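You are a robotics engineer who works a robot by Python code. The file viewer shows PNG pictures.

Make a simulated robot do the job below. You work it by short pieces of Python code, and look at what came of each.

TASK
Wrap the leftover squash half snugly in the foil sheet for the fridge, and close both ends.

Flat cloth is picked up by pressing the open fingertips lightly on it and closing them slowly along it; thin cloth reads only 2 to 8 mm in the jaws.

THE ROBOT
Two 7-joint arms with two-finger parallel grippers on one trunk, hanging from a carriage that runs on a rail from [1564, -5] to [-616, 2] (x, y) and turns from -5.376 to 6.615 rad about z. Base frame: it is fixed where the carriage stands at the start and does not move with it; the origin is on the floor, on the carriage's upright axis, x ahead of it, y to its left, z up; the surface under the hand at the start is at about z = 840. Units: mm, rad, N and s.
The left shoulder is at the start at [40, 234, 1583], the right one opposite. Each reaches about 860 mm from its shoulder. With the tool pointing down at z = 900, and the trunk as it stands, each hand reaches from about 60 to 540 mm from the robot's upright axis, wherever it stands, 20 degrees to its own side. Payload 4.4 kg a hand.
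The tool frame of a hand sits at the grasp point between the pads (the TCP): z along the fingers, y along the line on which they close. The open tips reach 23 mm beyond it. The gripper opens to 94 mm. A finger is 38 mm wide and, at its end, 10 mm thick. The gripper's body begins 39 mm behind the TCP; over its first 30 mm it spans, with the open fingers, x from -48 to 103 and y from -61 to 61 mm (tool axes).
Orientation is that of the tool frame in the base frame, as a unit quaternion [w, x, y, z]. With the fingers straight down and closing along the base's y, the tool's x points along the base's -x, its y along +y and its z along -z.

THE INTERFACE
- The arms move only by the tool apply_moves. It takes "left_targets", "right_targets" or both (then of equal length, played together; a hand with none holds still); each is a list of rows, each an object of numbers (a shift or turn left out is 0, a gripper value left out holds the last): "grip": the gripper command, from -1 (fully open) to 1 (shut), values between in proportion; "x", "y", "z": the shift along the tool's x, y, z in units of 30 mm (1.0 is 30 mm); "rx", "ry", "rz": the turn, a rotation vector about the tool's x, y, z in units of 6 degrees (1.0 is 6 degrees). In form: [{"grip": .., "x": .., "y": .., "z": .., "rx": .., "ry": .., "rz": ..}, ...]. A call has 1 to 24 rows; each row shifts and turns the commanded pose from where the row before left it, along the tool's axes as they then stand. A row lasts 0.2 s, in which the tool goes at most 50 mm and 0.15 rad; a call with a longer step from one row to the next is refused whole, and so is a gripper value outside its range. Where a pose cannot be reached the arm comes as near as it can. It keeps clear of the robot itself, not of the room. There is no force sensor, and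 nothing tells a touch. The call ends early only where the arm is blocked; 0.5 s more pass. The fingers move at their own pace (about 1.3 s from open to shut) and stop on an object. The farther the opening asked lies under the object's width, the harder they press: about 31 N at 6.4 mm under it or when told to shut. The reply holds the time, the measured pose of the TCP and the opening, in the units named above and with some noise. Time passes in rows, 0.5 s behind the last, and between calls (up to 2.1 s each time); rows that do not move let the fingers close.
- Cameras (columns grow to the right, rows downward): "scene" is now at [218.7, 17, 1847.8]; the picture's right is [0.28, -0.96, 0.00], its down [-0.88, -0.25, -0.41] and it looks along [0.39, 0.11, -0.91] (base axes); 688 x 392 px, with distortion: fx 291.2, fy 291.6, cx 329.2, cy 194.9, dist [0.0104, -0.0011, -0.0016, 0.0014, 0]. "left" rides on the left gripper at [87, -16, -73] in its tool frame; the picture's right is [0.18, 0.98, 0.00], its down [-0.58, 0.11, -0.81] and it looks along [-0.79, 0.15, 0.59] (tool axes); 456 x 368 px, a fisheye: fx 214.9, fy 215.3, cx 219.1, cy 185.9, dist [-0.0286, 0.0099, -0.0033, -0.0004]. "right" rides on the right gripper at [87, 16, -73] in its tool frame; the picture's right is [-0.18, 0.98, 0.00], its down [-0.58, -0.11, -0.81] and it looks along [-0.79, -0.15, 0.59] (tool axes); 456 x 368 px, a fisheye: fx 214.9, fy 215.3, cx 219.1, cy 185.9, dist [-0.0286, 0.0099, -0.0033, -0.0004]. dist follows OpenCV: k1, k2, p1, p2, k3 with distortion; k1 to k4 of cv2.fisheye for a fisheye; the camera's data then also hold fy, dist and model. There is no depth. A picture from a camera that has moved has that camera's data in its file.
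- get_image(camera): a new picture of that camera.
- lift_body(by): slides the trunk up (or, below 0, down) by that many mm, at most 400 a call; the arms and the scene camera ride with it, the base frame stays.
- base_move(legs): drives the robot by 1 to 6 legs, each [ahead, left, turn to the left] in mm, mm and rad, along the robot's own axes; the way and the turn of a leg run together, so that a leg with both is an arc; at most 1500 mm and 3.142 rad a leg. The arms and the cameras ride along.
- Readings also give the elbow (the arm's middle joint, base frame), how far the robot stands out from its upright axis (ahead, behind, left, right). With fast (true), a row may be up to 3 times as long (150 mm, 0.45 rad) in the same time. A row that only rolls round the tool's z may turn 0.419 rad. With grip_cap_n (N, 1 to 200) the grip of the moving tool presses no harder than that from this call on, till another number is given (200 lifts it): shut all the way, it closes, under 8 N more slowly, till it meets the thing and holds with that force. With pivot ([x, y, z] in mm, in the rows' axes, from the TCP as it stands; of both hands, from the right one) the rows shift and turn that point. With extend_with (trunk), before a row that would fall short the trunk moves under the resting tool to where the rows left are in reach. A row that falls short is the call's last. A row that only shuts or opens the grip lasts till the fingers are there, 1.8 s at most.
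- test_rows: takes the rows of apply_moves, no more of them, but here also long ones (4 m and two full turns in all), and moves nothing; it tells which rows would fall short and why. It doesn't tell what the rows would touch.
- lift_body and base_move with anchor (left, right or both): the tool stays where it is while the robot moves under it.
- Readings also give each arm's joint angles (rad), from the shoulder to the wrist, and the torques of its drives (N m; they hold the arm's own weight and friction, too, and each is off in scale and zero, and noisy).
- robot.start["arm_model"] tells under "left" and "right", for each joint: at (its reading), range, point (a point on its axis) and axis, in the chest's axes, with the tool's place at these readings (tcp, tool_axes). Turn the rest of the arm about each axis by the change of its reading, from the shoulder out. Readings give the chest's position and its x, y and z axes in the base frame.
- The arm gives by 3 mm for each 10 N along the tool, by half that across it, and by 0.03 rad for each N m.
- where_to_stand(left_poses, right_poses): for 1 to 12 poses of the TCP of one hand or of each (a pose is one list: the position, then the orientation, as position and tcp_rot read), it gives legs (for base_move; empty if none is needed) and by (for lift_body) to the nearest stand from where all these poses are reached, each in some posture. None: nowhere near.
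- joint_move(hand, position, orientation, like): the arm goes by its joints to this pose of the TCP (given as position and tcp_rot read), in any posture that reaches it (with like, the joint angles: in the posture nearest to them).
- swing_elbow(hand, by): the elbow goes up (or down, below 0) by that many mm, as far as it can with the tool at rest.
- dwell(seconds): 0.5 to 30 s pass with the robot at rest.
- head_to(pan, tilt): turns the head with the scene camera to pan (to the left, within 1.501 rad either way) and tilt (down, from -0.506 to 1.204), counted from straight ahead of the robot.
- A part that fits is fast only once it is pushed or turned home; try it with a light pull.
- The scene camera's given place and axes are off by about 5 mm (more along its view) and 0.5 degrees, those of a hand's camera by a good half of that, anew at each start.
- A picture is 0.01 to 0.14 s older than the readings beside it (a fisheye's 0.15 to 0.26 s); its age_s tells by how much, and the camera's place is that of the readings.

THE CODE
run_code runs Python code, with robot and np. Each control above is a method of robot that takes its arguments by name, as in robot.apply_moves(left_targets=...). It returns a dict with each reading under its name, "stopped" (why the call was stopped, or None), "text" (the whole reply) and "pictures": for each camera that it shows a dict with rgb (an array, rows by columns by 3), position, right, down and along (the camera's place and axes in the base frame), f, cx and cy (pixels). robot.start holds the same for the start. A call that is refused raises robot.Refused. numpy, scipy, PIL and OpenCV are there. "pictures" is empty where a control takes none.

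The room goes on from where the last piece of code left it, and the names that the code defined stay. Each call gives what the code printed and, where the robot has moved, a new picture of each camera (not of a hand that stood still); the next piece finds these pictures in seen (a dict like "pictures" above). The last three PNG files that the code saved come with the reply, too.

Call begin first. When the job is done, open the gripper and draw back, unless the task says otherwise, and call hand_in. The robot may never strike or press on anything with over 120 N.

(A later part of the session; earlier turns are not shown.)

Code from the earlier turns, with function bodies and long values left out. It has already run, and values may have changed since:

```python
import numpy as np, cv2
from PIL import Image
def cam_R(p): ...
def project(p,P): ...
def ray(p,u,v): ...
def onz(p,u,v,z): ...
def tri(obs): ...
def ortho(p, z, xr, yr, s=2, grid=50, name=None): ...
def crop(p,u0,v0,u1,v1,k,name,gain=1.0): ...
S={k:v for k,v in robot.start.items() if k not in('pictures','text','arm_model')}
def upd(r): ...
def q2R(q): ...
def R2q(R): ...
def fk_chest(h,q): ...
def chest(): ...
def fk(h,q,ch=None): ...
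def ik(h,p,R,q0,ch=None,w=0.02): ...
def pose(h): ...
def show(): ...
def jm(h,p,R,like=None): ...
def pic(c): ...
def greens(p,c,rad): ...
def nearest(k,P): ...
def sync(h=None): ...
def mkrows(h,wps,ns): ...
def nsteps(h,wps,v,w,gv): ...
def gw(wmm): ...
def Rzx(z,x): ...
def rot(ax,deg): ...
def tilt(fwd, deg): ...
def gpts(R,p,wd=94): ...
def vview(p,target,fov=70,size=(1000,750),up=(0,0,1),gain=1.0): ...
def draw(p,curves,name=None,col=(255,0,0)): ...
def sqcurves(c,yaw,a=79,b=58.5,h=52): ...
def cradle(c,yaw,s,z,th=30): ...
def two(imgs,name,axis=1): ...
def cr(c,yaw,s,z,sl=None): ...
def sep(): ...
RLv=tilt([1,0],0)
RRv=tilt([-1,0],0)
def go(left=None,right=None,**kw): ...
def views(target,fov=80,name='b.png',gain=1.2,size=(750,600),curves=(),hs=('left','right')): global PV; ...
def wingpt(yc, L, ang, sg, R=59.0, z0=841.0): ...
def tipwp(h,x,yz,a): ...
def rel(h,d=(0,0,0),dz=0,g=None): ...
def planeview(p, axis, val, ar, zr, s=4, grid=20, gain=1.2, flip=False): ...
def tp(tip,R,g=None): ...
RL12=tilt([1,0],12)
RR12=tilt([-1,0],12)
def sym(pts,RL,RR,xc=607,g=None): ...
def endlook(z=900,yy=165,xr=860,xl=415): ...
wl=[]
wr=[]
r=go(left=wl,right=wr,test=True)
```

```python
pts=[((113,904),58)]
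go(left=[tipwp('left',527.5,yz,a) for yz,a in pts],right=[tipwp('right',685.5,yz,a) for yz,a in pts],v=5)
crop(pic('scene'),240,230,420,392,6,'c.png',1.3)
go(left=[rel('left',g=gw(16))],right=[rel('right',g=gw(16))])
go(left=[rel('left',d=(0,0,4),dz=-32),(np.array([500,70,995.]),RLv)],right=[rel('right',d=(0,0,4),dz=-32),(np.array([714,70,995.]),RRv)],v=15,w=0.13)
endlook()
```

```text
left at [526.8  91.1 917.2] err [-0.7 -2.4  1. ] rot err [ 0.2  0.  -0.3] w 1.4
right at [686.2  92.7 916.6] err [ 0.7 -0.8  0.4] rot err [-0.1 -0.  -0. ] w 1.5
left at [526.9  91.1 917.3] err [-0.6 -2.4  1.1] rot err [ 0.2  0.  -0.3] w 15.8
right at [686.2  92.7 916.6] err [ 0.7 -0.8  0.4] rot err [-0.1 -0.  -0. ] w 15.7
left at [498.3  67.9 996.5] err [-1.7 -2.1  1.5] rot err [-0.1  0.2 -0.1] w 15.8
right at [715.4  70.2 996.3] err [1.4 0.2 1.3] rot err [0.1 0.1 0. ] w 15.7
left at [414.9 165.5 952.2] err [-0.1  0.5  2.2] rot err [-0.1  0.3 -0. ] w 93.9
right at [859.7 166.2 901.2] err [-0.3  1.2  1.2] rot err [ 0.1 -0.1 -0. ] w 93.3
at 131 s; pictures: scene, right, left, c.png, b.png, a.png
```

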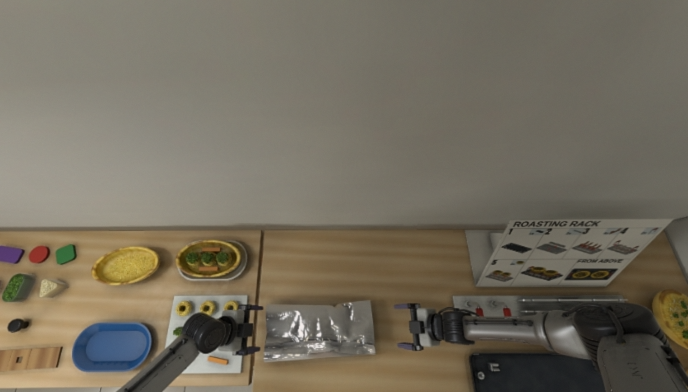

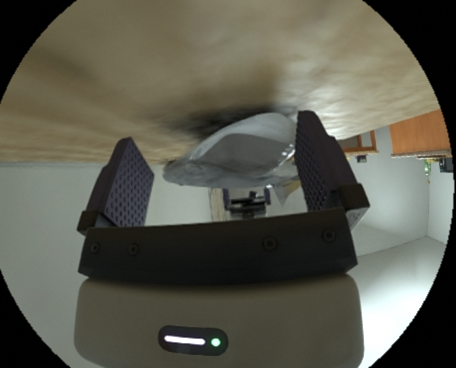

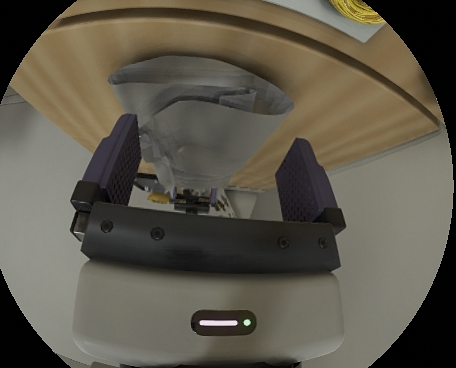

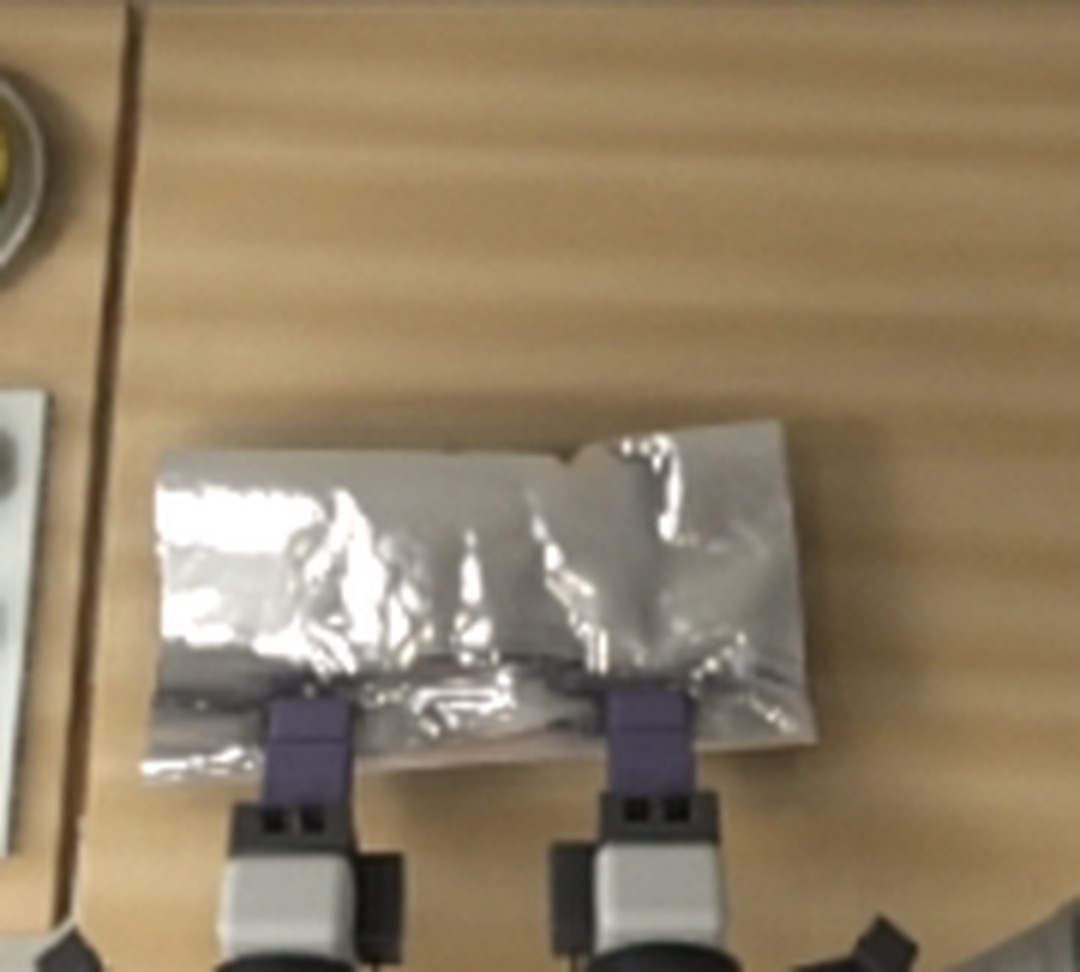

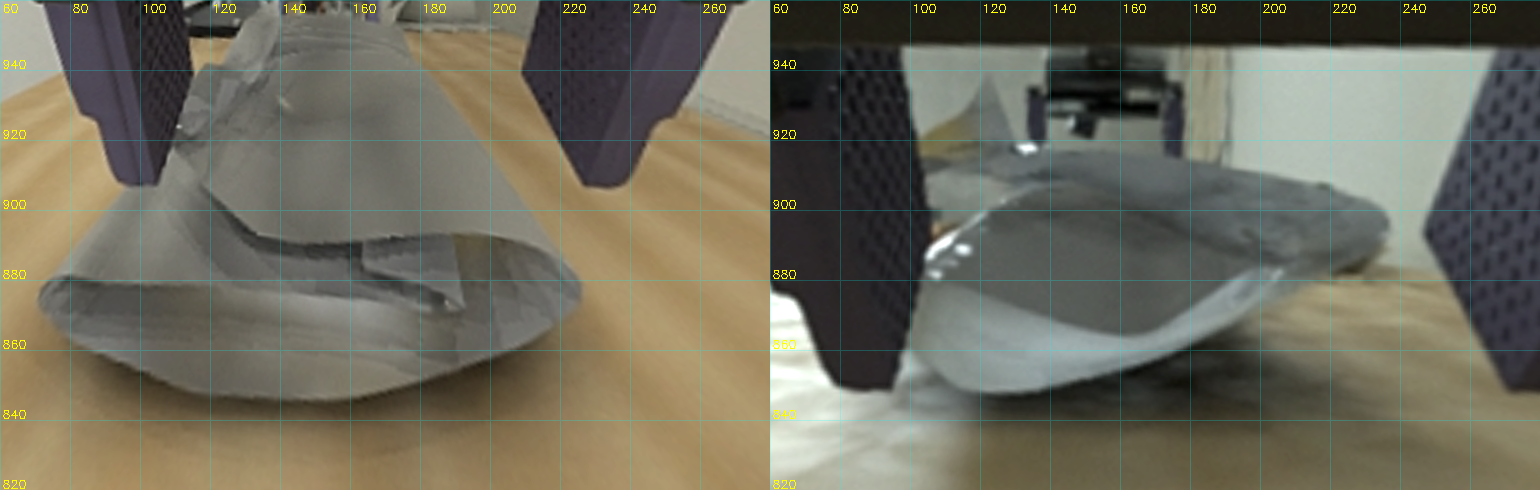

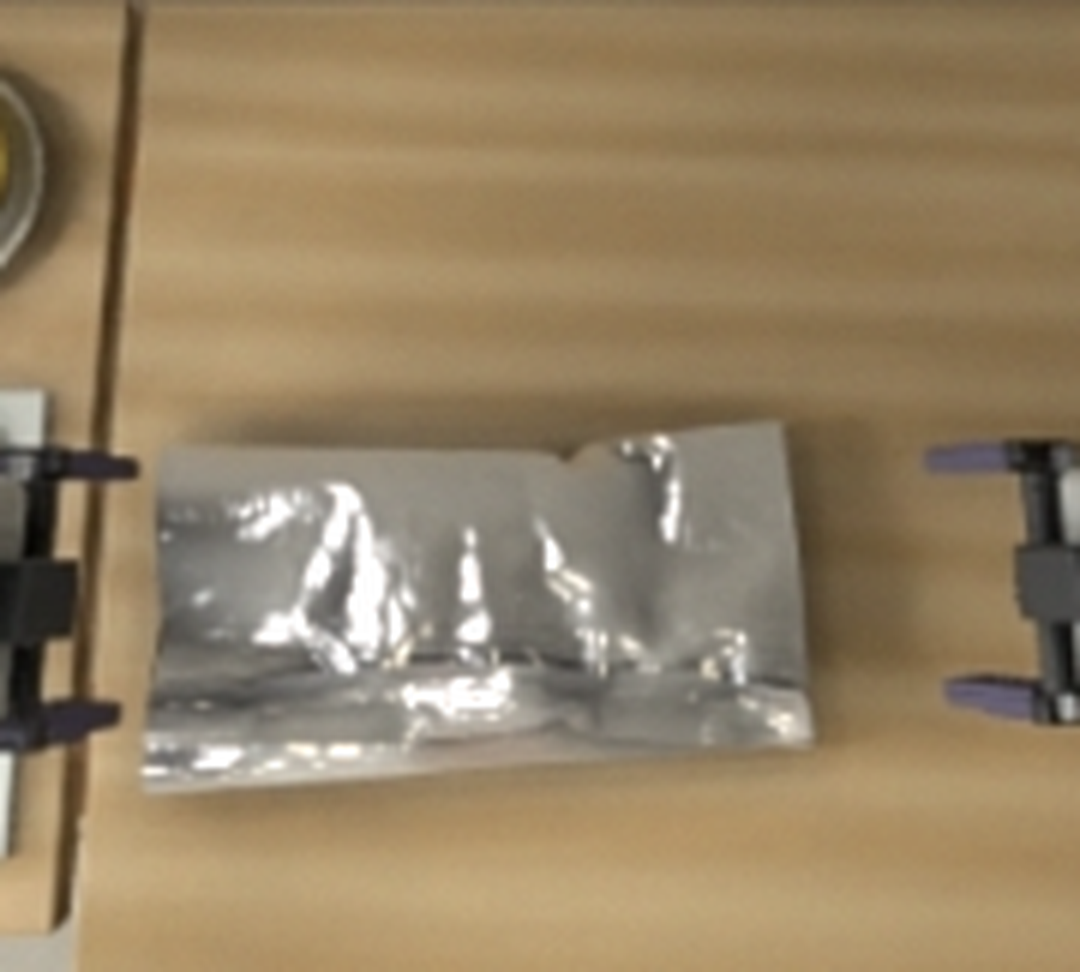

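```python
go(left=[([470,165,985],RL12,1)],right=[([760,165,985],RR12,1)],v=35,w=0.14)
go(**sym([(58,160,950),(58,150,921)],RL12,RR12),v=25)
go(**sym([(58,115,914),(58,90,908),(58,76,893),(58,74,872)],RL12,RR12),v=8)
crop(pic('scene'),240,230,420,392,6,'c.png',1.3)
views([607,110,880],100)
```

```text
left at [470.4 165.4 987.6] err [0.4 0.4 2.6] rot err [0.1 0.3 0. ] w 17.8
right at [758.1 162.5 985.4] err [-1.9 -2.5  0.4] rot err [-0.1 -0.2  0. ] w 12.2
left at [544.8 149.1 944.4] err [ 0.6 -0.9  0.9] rot err [0.2 0.1 0. ] w 0.0
right at [671.3 150.  944.2] err [1.5 0.  0.7] rot err [-0.3 -0.1  0. ] w 0.0
left at [544.6  71.  895.9] err [ 0.4 -3.   1.4] rot err [0.2 0.1 0. ] w 0.0
right at [670.7  73.6 894.7] err [ 0.9 -0.4  0.2] rot err [-0.3 -0.1  0. ] w 0.0
at 137 s; pictures: scene, right, left, c.png, b.png
```

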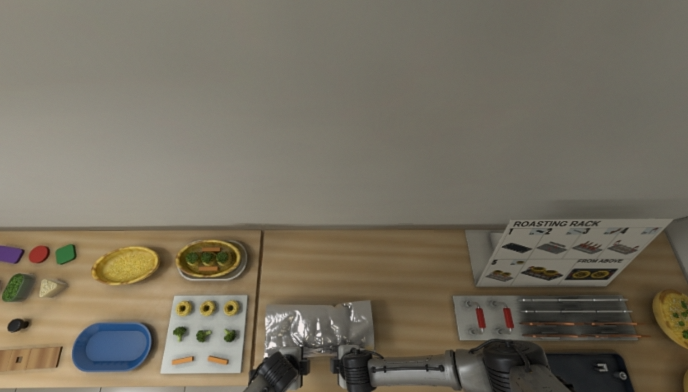

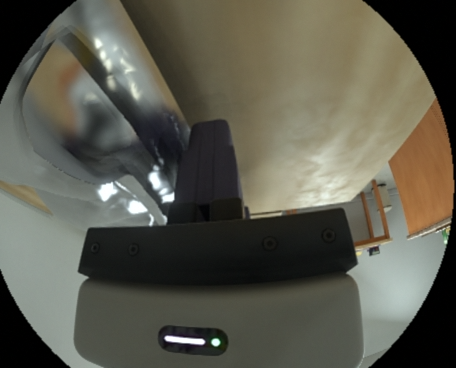

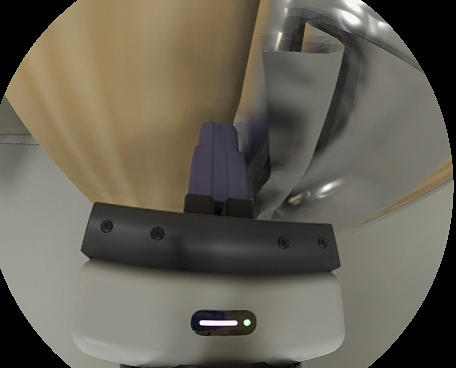

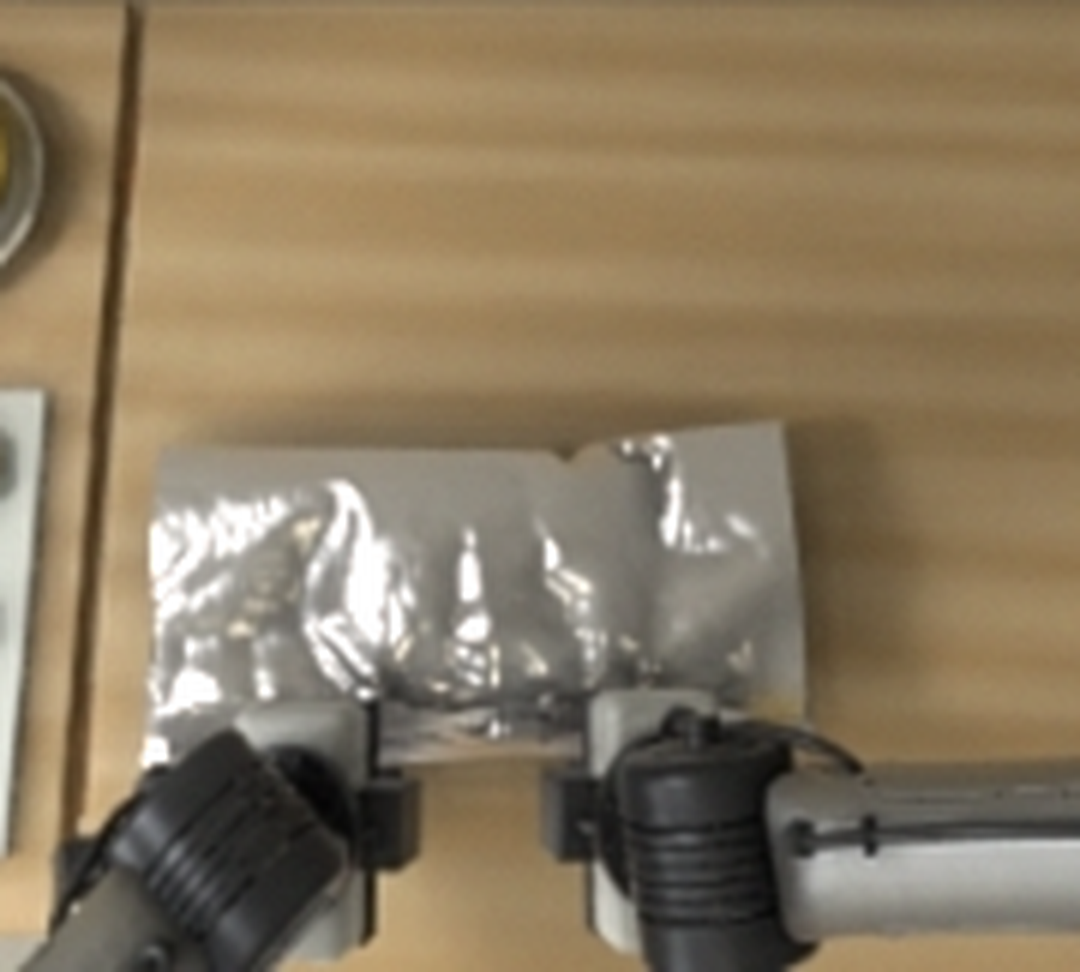

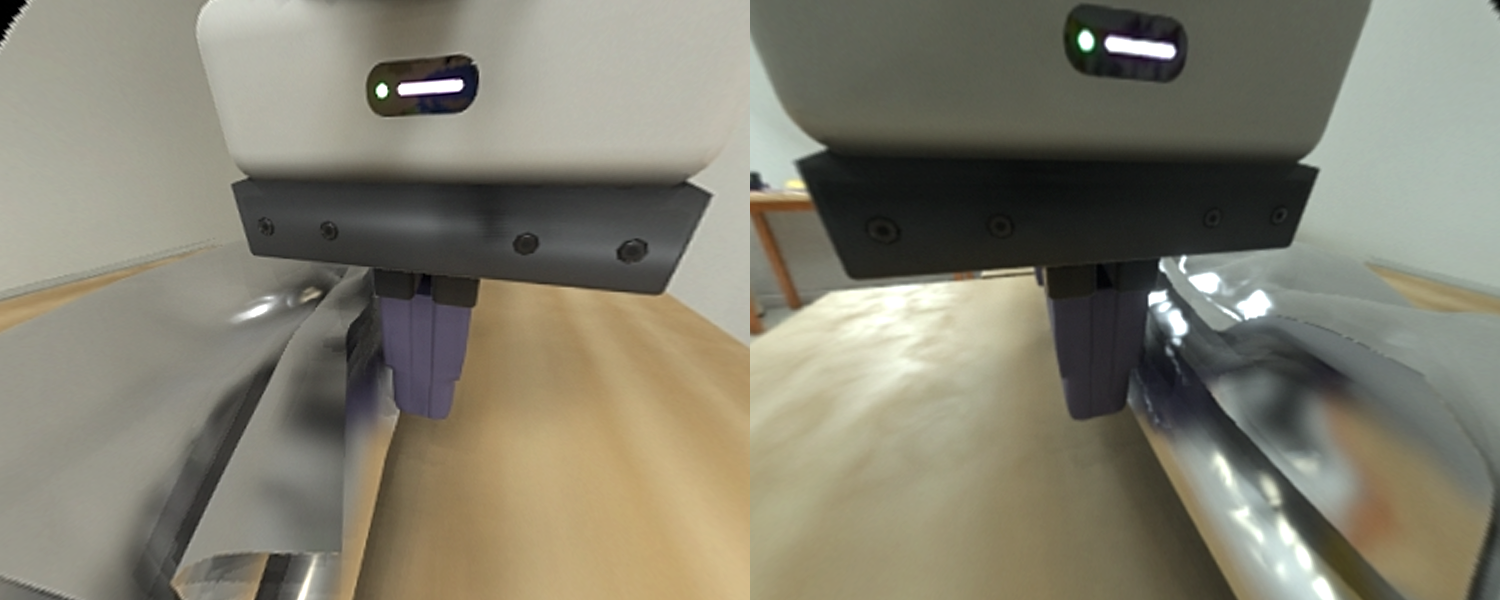

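```python
def top(name='c.png',z=890,xr=(420,800),yr=(40,290)):
    p=pic('scene'); im=ortho(p,z,xr,yr,3,grid=20); im=np.ascontiguousarray(im)
    # redraw with +y up, +x right
    xs=np.arange(xr[0],xr[1],1/3); ys=np.arange(yr[1],yr[0],-1/3); X,Y=np.meshgrid(xs,ys)
    uv=project(p,np.stack([X,Y,np.full_like(X,z)],-1)+np.array([4,3,0])).astype(np.float32)
    im=np.clip(cv2.remap(p['rgb'],uv[...,0],uv[...,1],cv2.INTER_CUBIC)*1.25,0,255).astype(np.uint8); ov=im.copy()
    for v in range(int(np.ceil(xr[0]/20))*20,xr[1]+1,20):
        c=int((v-xr[0])*3); cv2.line(ov,(c,0),(c,im.shape[0]),(0,255,255),1)
        for I in(im,ov): cv2.putText(I,str(v),(c+2,12),0,0.4,(255,255,0),1)
    for v in range(int(np.ceil(yr[0]/20))*20,yr[1]+1,20):
        r=int((yr[1]-v)*3); cv2.line(ov,(0,r),(im.shape[1],r),(0,255,255),1)
        for I in(im,ov): cv2.putText(I,str(v),(2,r-2),0,0.4,(255,255,0),1)
    Image.fromarray(cv2.addWeighted(im,0.8,ov,0.2,0)).save(name)
top('a.png')
go(**sym([(58,80,864),(58,102,864)],RL12,RR12),v=4)
top('c.png')
views([607,110,880],100)
```

```text
left at [542.3 100.4 888.1] err [-1.9 -1.6  1.6] rot err [0.2 0.1 0. ] w 0.0
right at [670.8 102.7 887.6] err [1.  0.7 1.1] rot err [-0.2 -0.1  0. ] w 0.0
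at 140 s; pictures: scene, right, left, a.png, c.png, b.png
```

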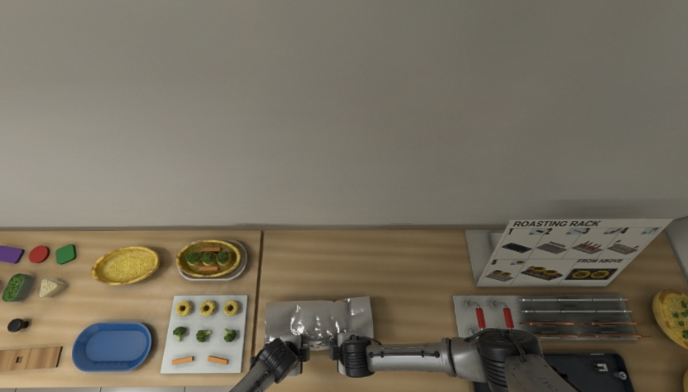

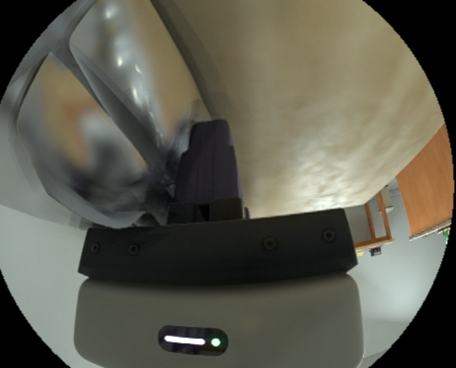

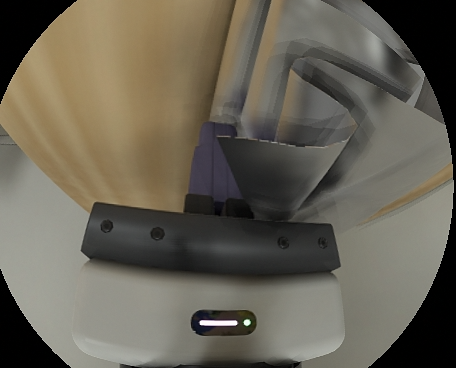

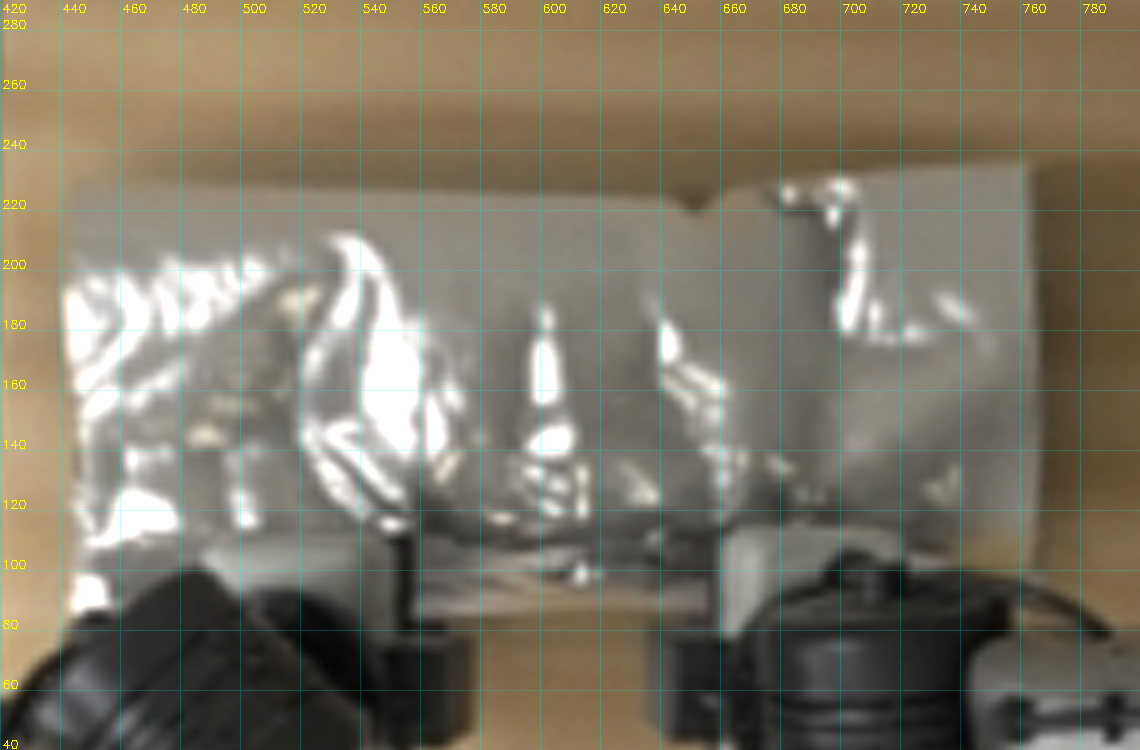

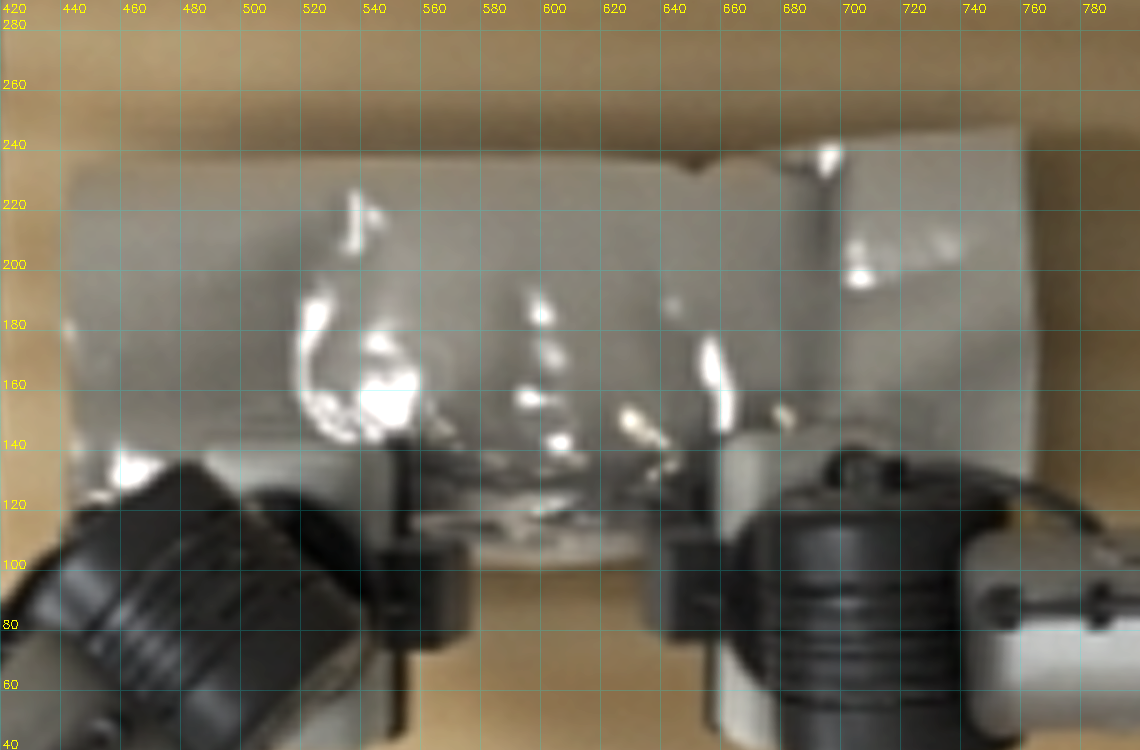

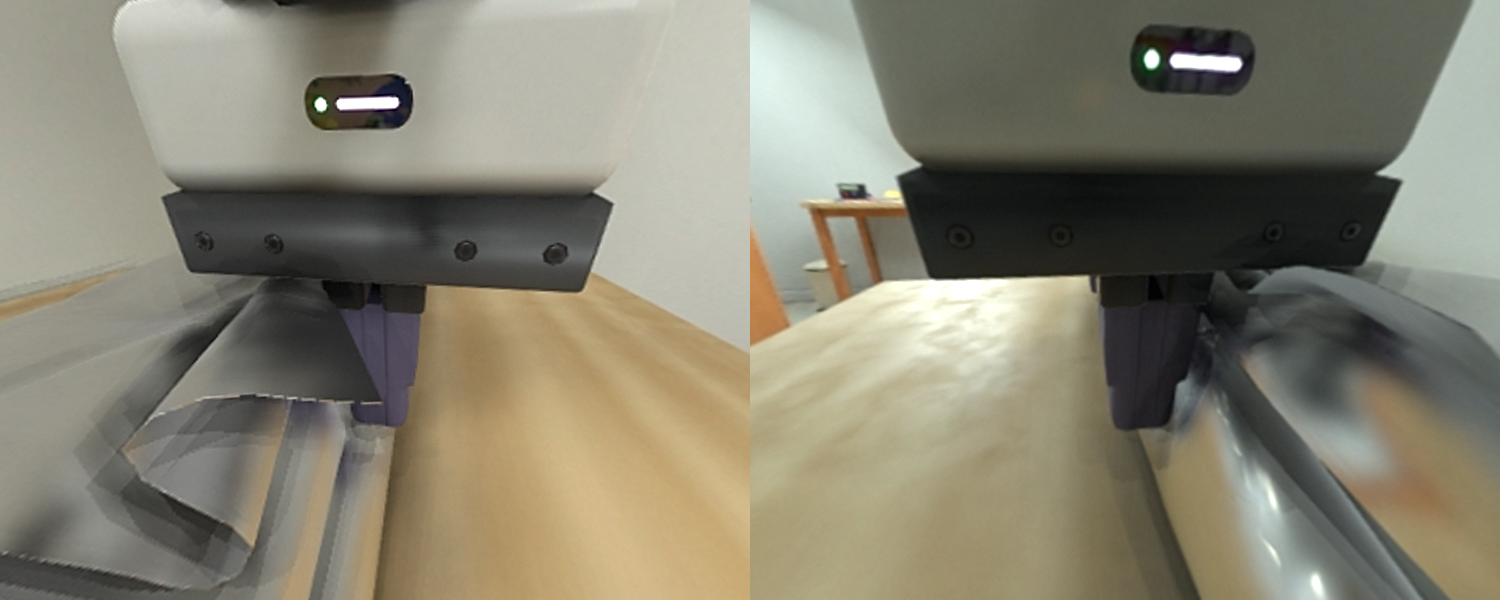

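```python
go(**sym([(58,70,866),(58,45,880),(70,40,970)],RL12,RR12),v=15)
endlook()
top('c.png')
```

```text
left at [530.7  36.9 992.2] err [-1.5 -3.1 -0.3] rot err [0.2 0.1 0. ] w 0.0
right at [681.6  39.8 992.8] err [-0.2 -0.2  0.3] rot err [-0.2 -0.1  0. ] w 0.0
left at [414.9 162.8 950.3] err [-0.1 -2.2  0.3] rot err [-0.2  0.3 -0.2] w 93.3
right at [862.2 164.5 900.3] err [ 2.2 -0.5  0.3] rot err [ 0.1 -0.1 -0.1] w 93.6
at 146 s; pictures: scene, right, left, b.png, a.png, c.png
```

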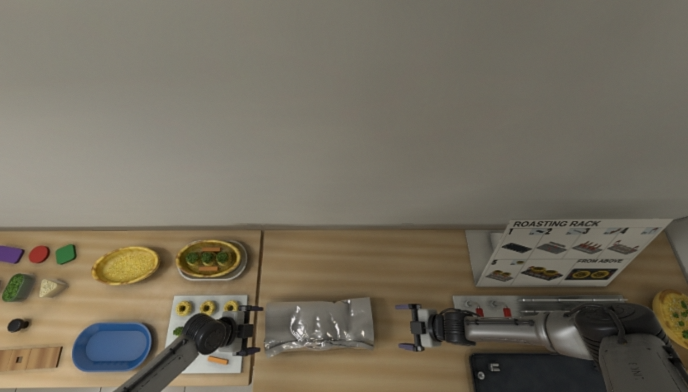

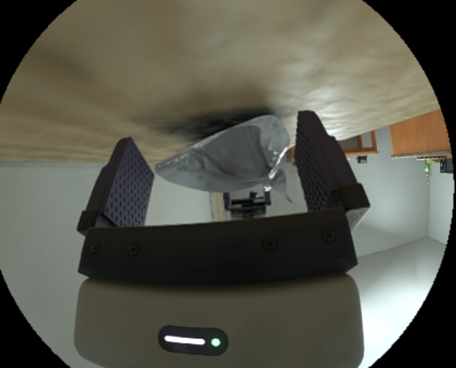

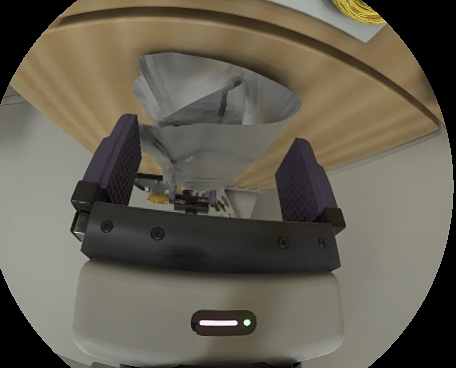

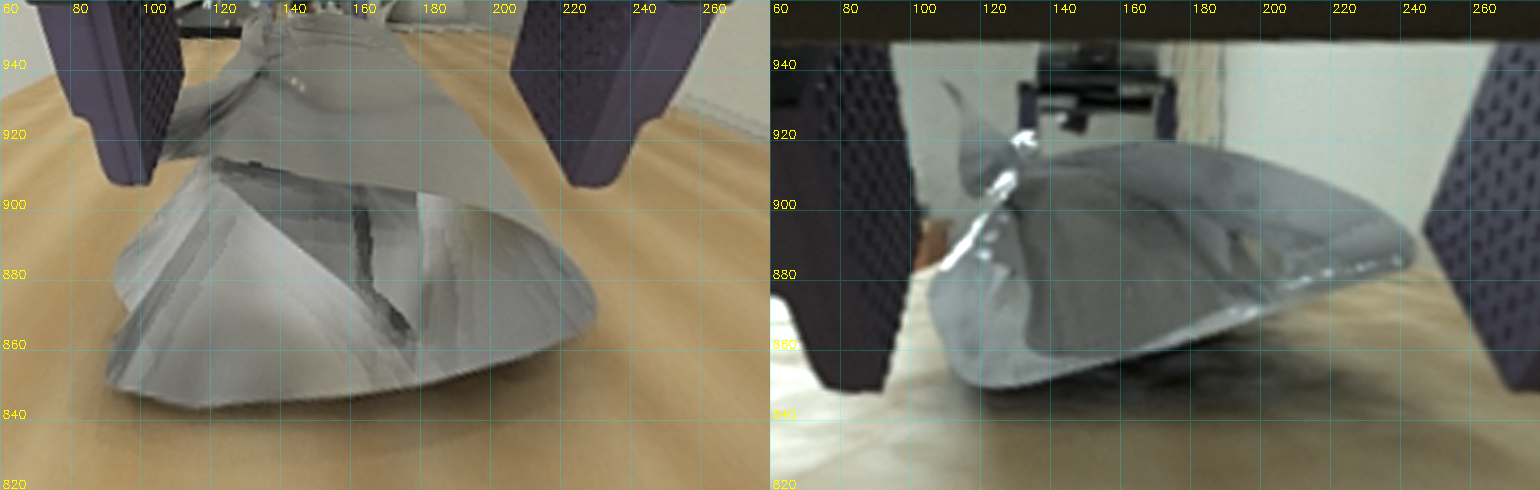

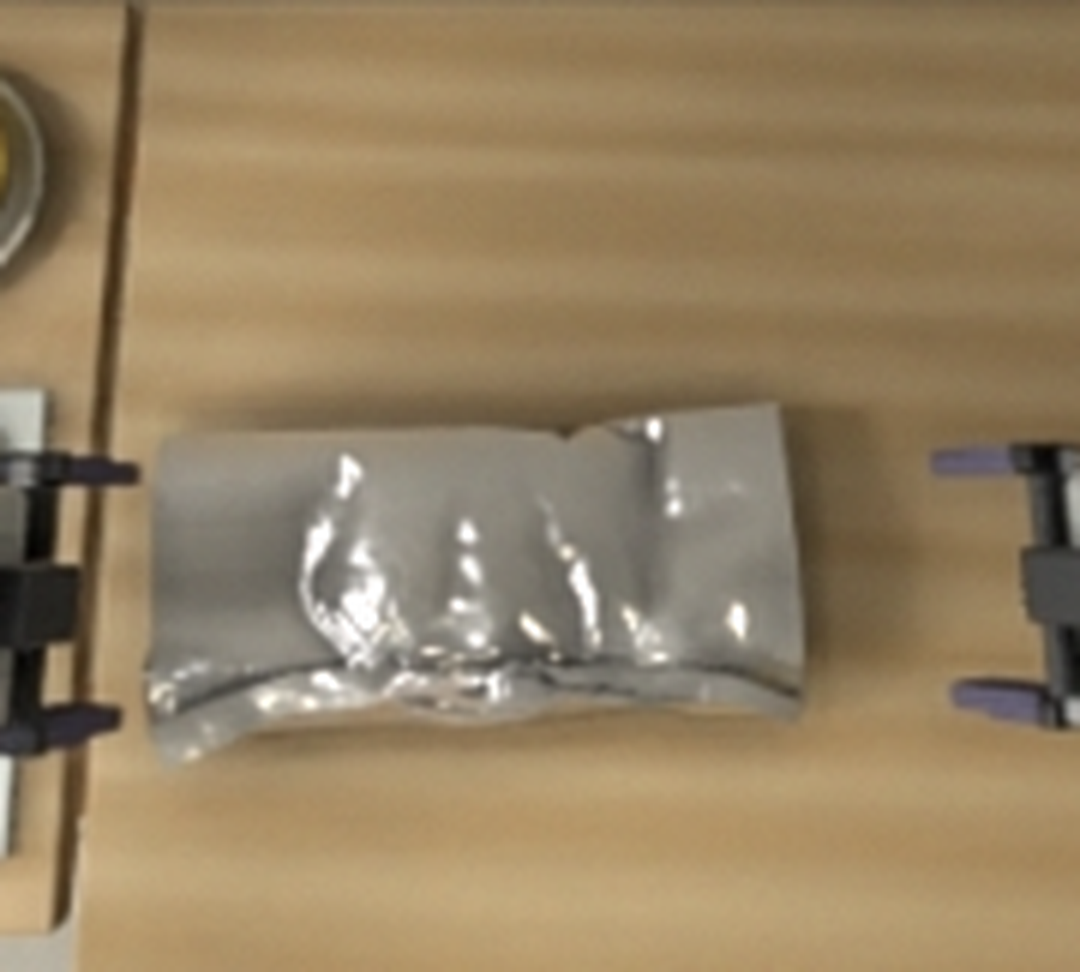

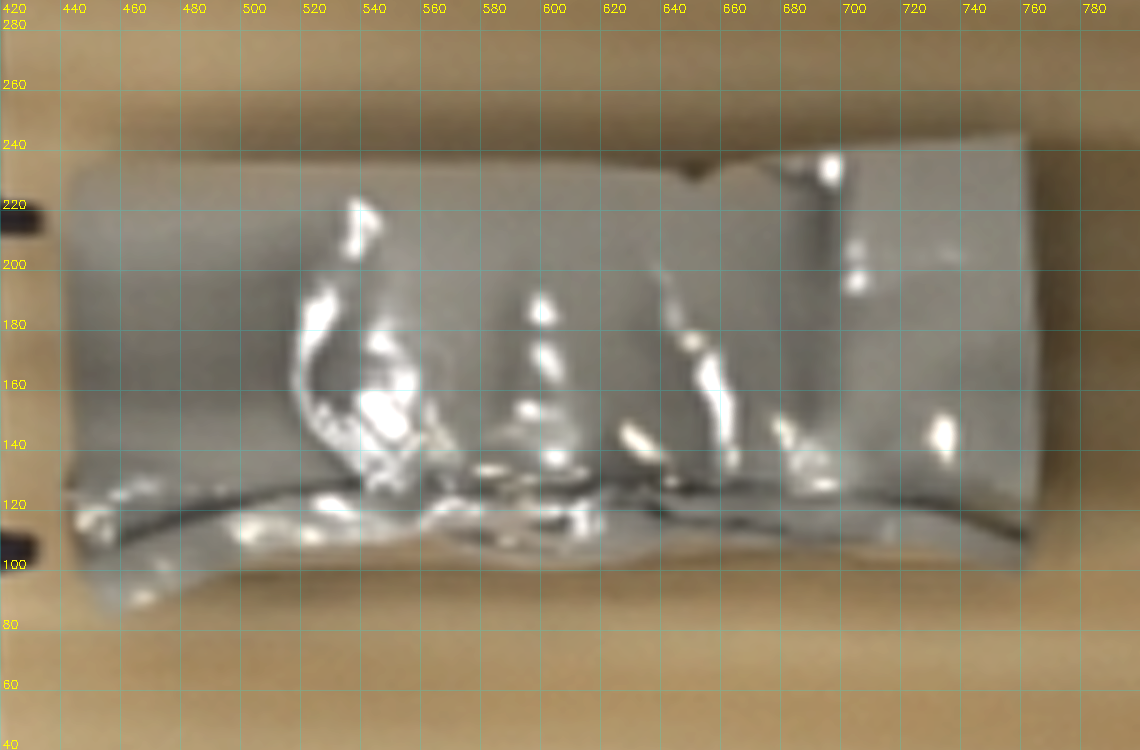

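```python
RL5=tilt([1,0],5); RR5=tilt([-1,0],5); XC=606
go(left=[([450,168,985],RL5,gw(30))],right=[([780,172,985],RR5,gw(30))],v=35,w=0.14)
go(left=[tp([XC-110,168,935],RL5)],right=[tp([XC+110,172,935],RR5)],v=25)
for z in (890,868):
    go(left=[tp([XC-110,168,z],RL5)],right=[tp([XC+110,172,z],RR5)],v=6)
    print(S['left_joint torques'],S['right_joint torques'])
top('c.png')
views({'left':[500,168,870],'right':[712,172,870]},110)
```

```text
left at [449.6 167.8 984.4] err [-0.4 -0.2 -0.6] rot err [0.2 0.2 0. ] w 30.1
right at [779.7 168.9 984.4] err [-0.3 -3.1 -0.6] rot err [-0.   0.  -0.1] w 30.2
left at [492.1 167.1 959.3] err [-1.9 -0.9  1.4] rot err [0.1 0.2 0. ] w 30.1
right at [721.2 171.9 957. ] err [ 3.2 -0.1 -0.9] rot err [-0.   0.  -0.1] w 30.2
left at [493.9 165.6 913.5] err [-0.1 -2.4  0.6] rot err [0.1 0.2 0. ] w 30.1
right at [719.3 171.2 912.4] err [ 1.3 -0.8 -0.5] rot err [ 0.   0.2 -0. ] w 30.2
[-0.24, 1.49, 0.79, 6.52, 0.08, 0.06, -0.02] [6.63, 1.99, 2.0, 6.93, -0.23, -0.16, 0.06]
left at [493.8 166.5 893.9] err [-0.2 -1.5  3. ] rot err [0.1 0.2 0. ] w 30.1
right at [719.8 173.1 890.4] err [ 1.8  1.1 -0.5] rot err [ 0.   0.2 -0. ] w 30.2
[0.17, 0.93, 0.69, 6.08, 0.05, 0.06, -0.04] [5.86, 0.77, 2.32, 6.6, -0.1, -0.15, 0.01]
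at 152 s; pictures: scene, right, left, c.png, b.png
```

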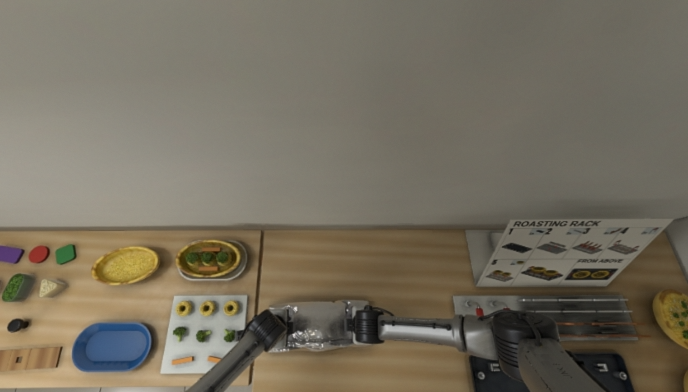

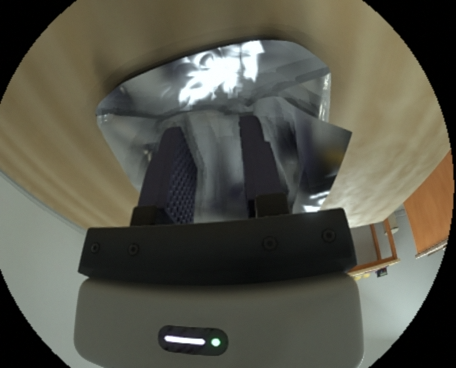

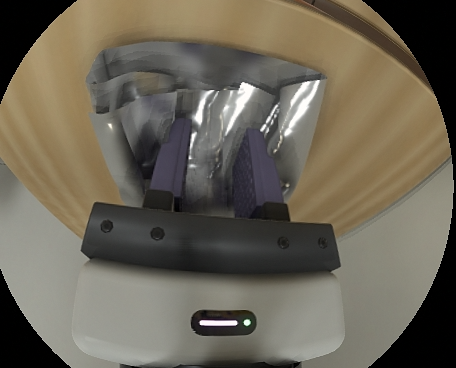

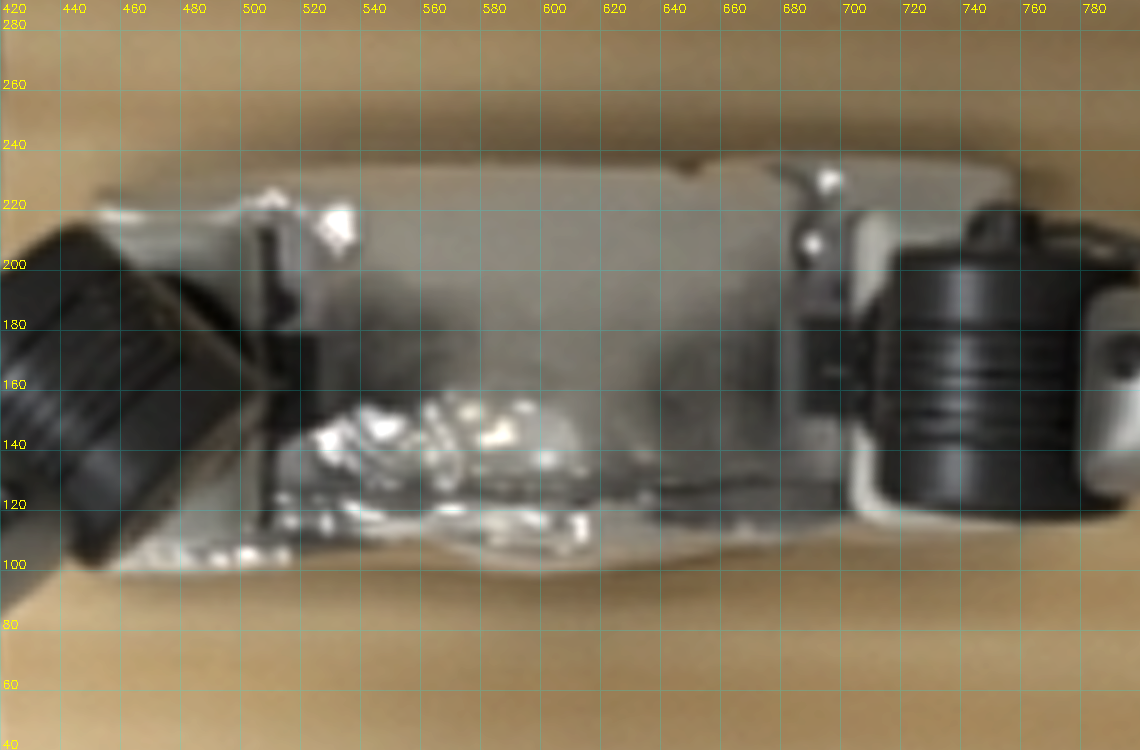

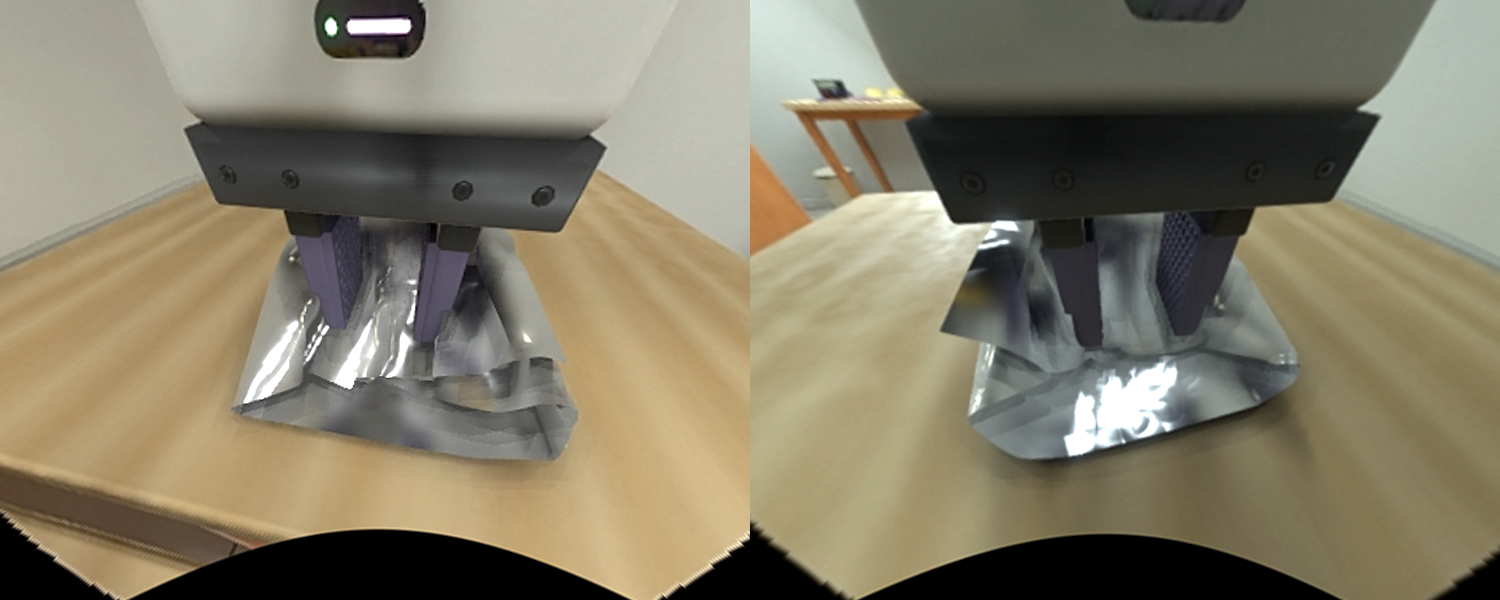

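```python
def both(pts,g=None,RL=None,RR=None):
    # pts: (d, yleft, yright, ztip, width or None)
    RL=RL5 if RL is None else RL; RR=RR5 if RR is None else RR
    return dict(left=[tp([XC-d,yl,z],RL,None if w is None else gw(w)) for d,yl,yr,z,w in pts],right=[tp([XC+d,yr,z],RR,None if w is None else gw(w)) for d,yl,yr,z,w in pts])
go(**both([(112,168,172,925,None),(118,212,218,930,94),(118,212,218,930,94),(118,212,218,930,94)]),v=18)
top('c.png')
go(**both([(118,212,218,880,None),(118,212,218,852,None)]),v=9)
views({'left':[500,180,870],'right':[712,180,870]},110,name='a.png')
go(**both([(108,180,186,852,28)]),v=3)
views({'left':[500,180,870],'right':[712,180,870]},110)
```

```text
left at [486.1 210.8 954. ] err [ 0.1 -1.2  1.1] rot err [-0.2  0.1 -0. ] w 94.1
right at [727.9 219.3 951.1] err [ 1.9  1.3 -1.8] rot err [ 0.   0.2 -0. ] w 93.6
left at [484.7 211.1 876.4] err [-1.3 -0.9  1.5] rot err [-0.2  0.1 -0. ] w 94.1
right at [727.6 217.6 876.1] err [ 1.6 -0.4  1.2] rot err [-0.1  0.2  0. ] w 93.6
left at [493.9 176.9 875.1] err [-2.1 -3.1  0.2] rot err [-0. -0. -0.] w 25.5
right at [716.5 186.  874.4] err [ 0.5  0.  -0.5] rot err [ 0.   0.2 -0. ] w 26.2
at 159 s; pictures: scene, right, left, c.png, a.png, b.png
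```

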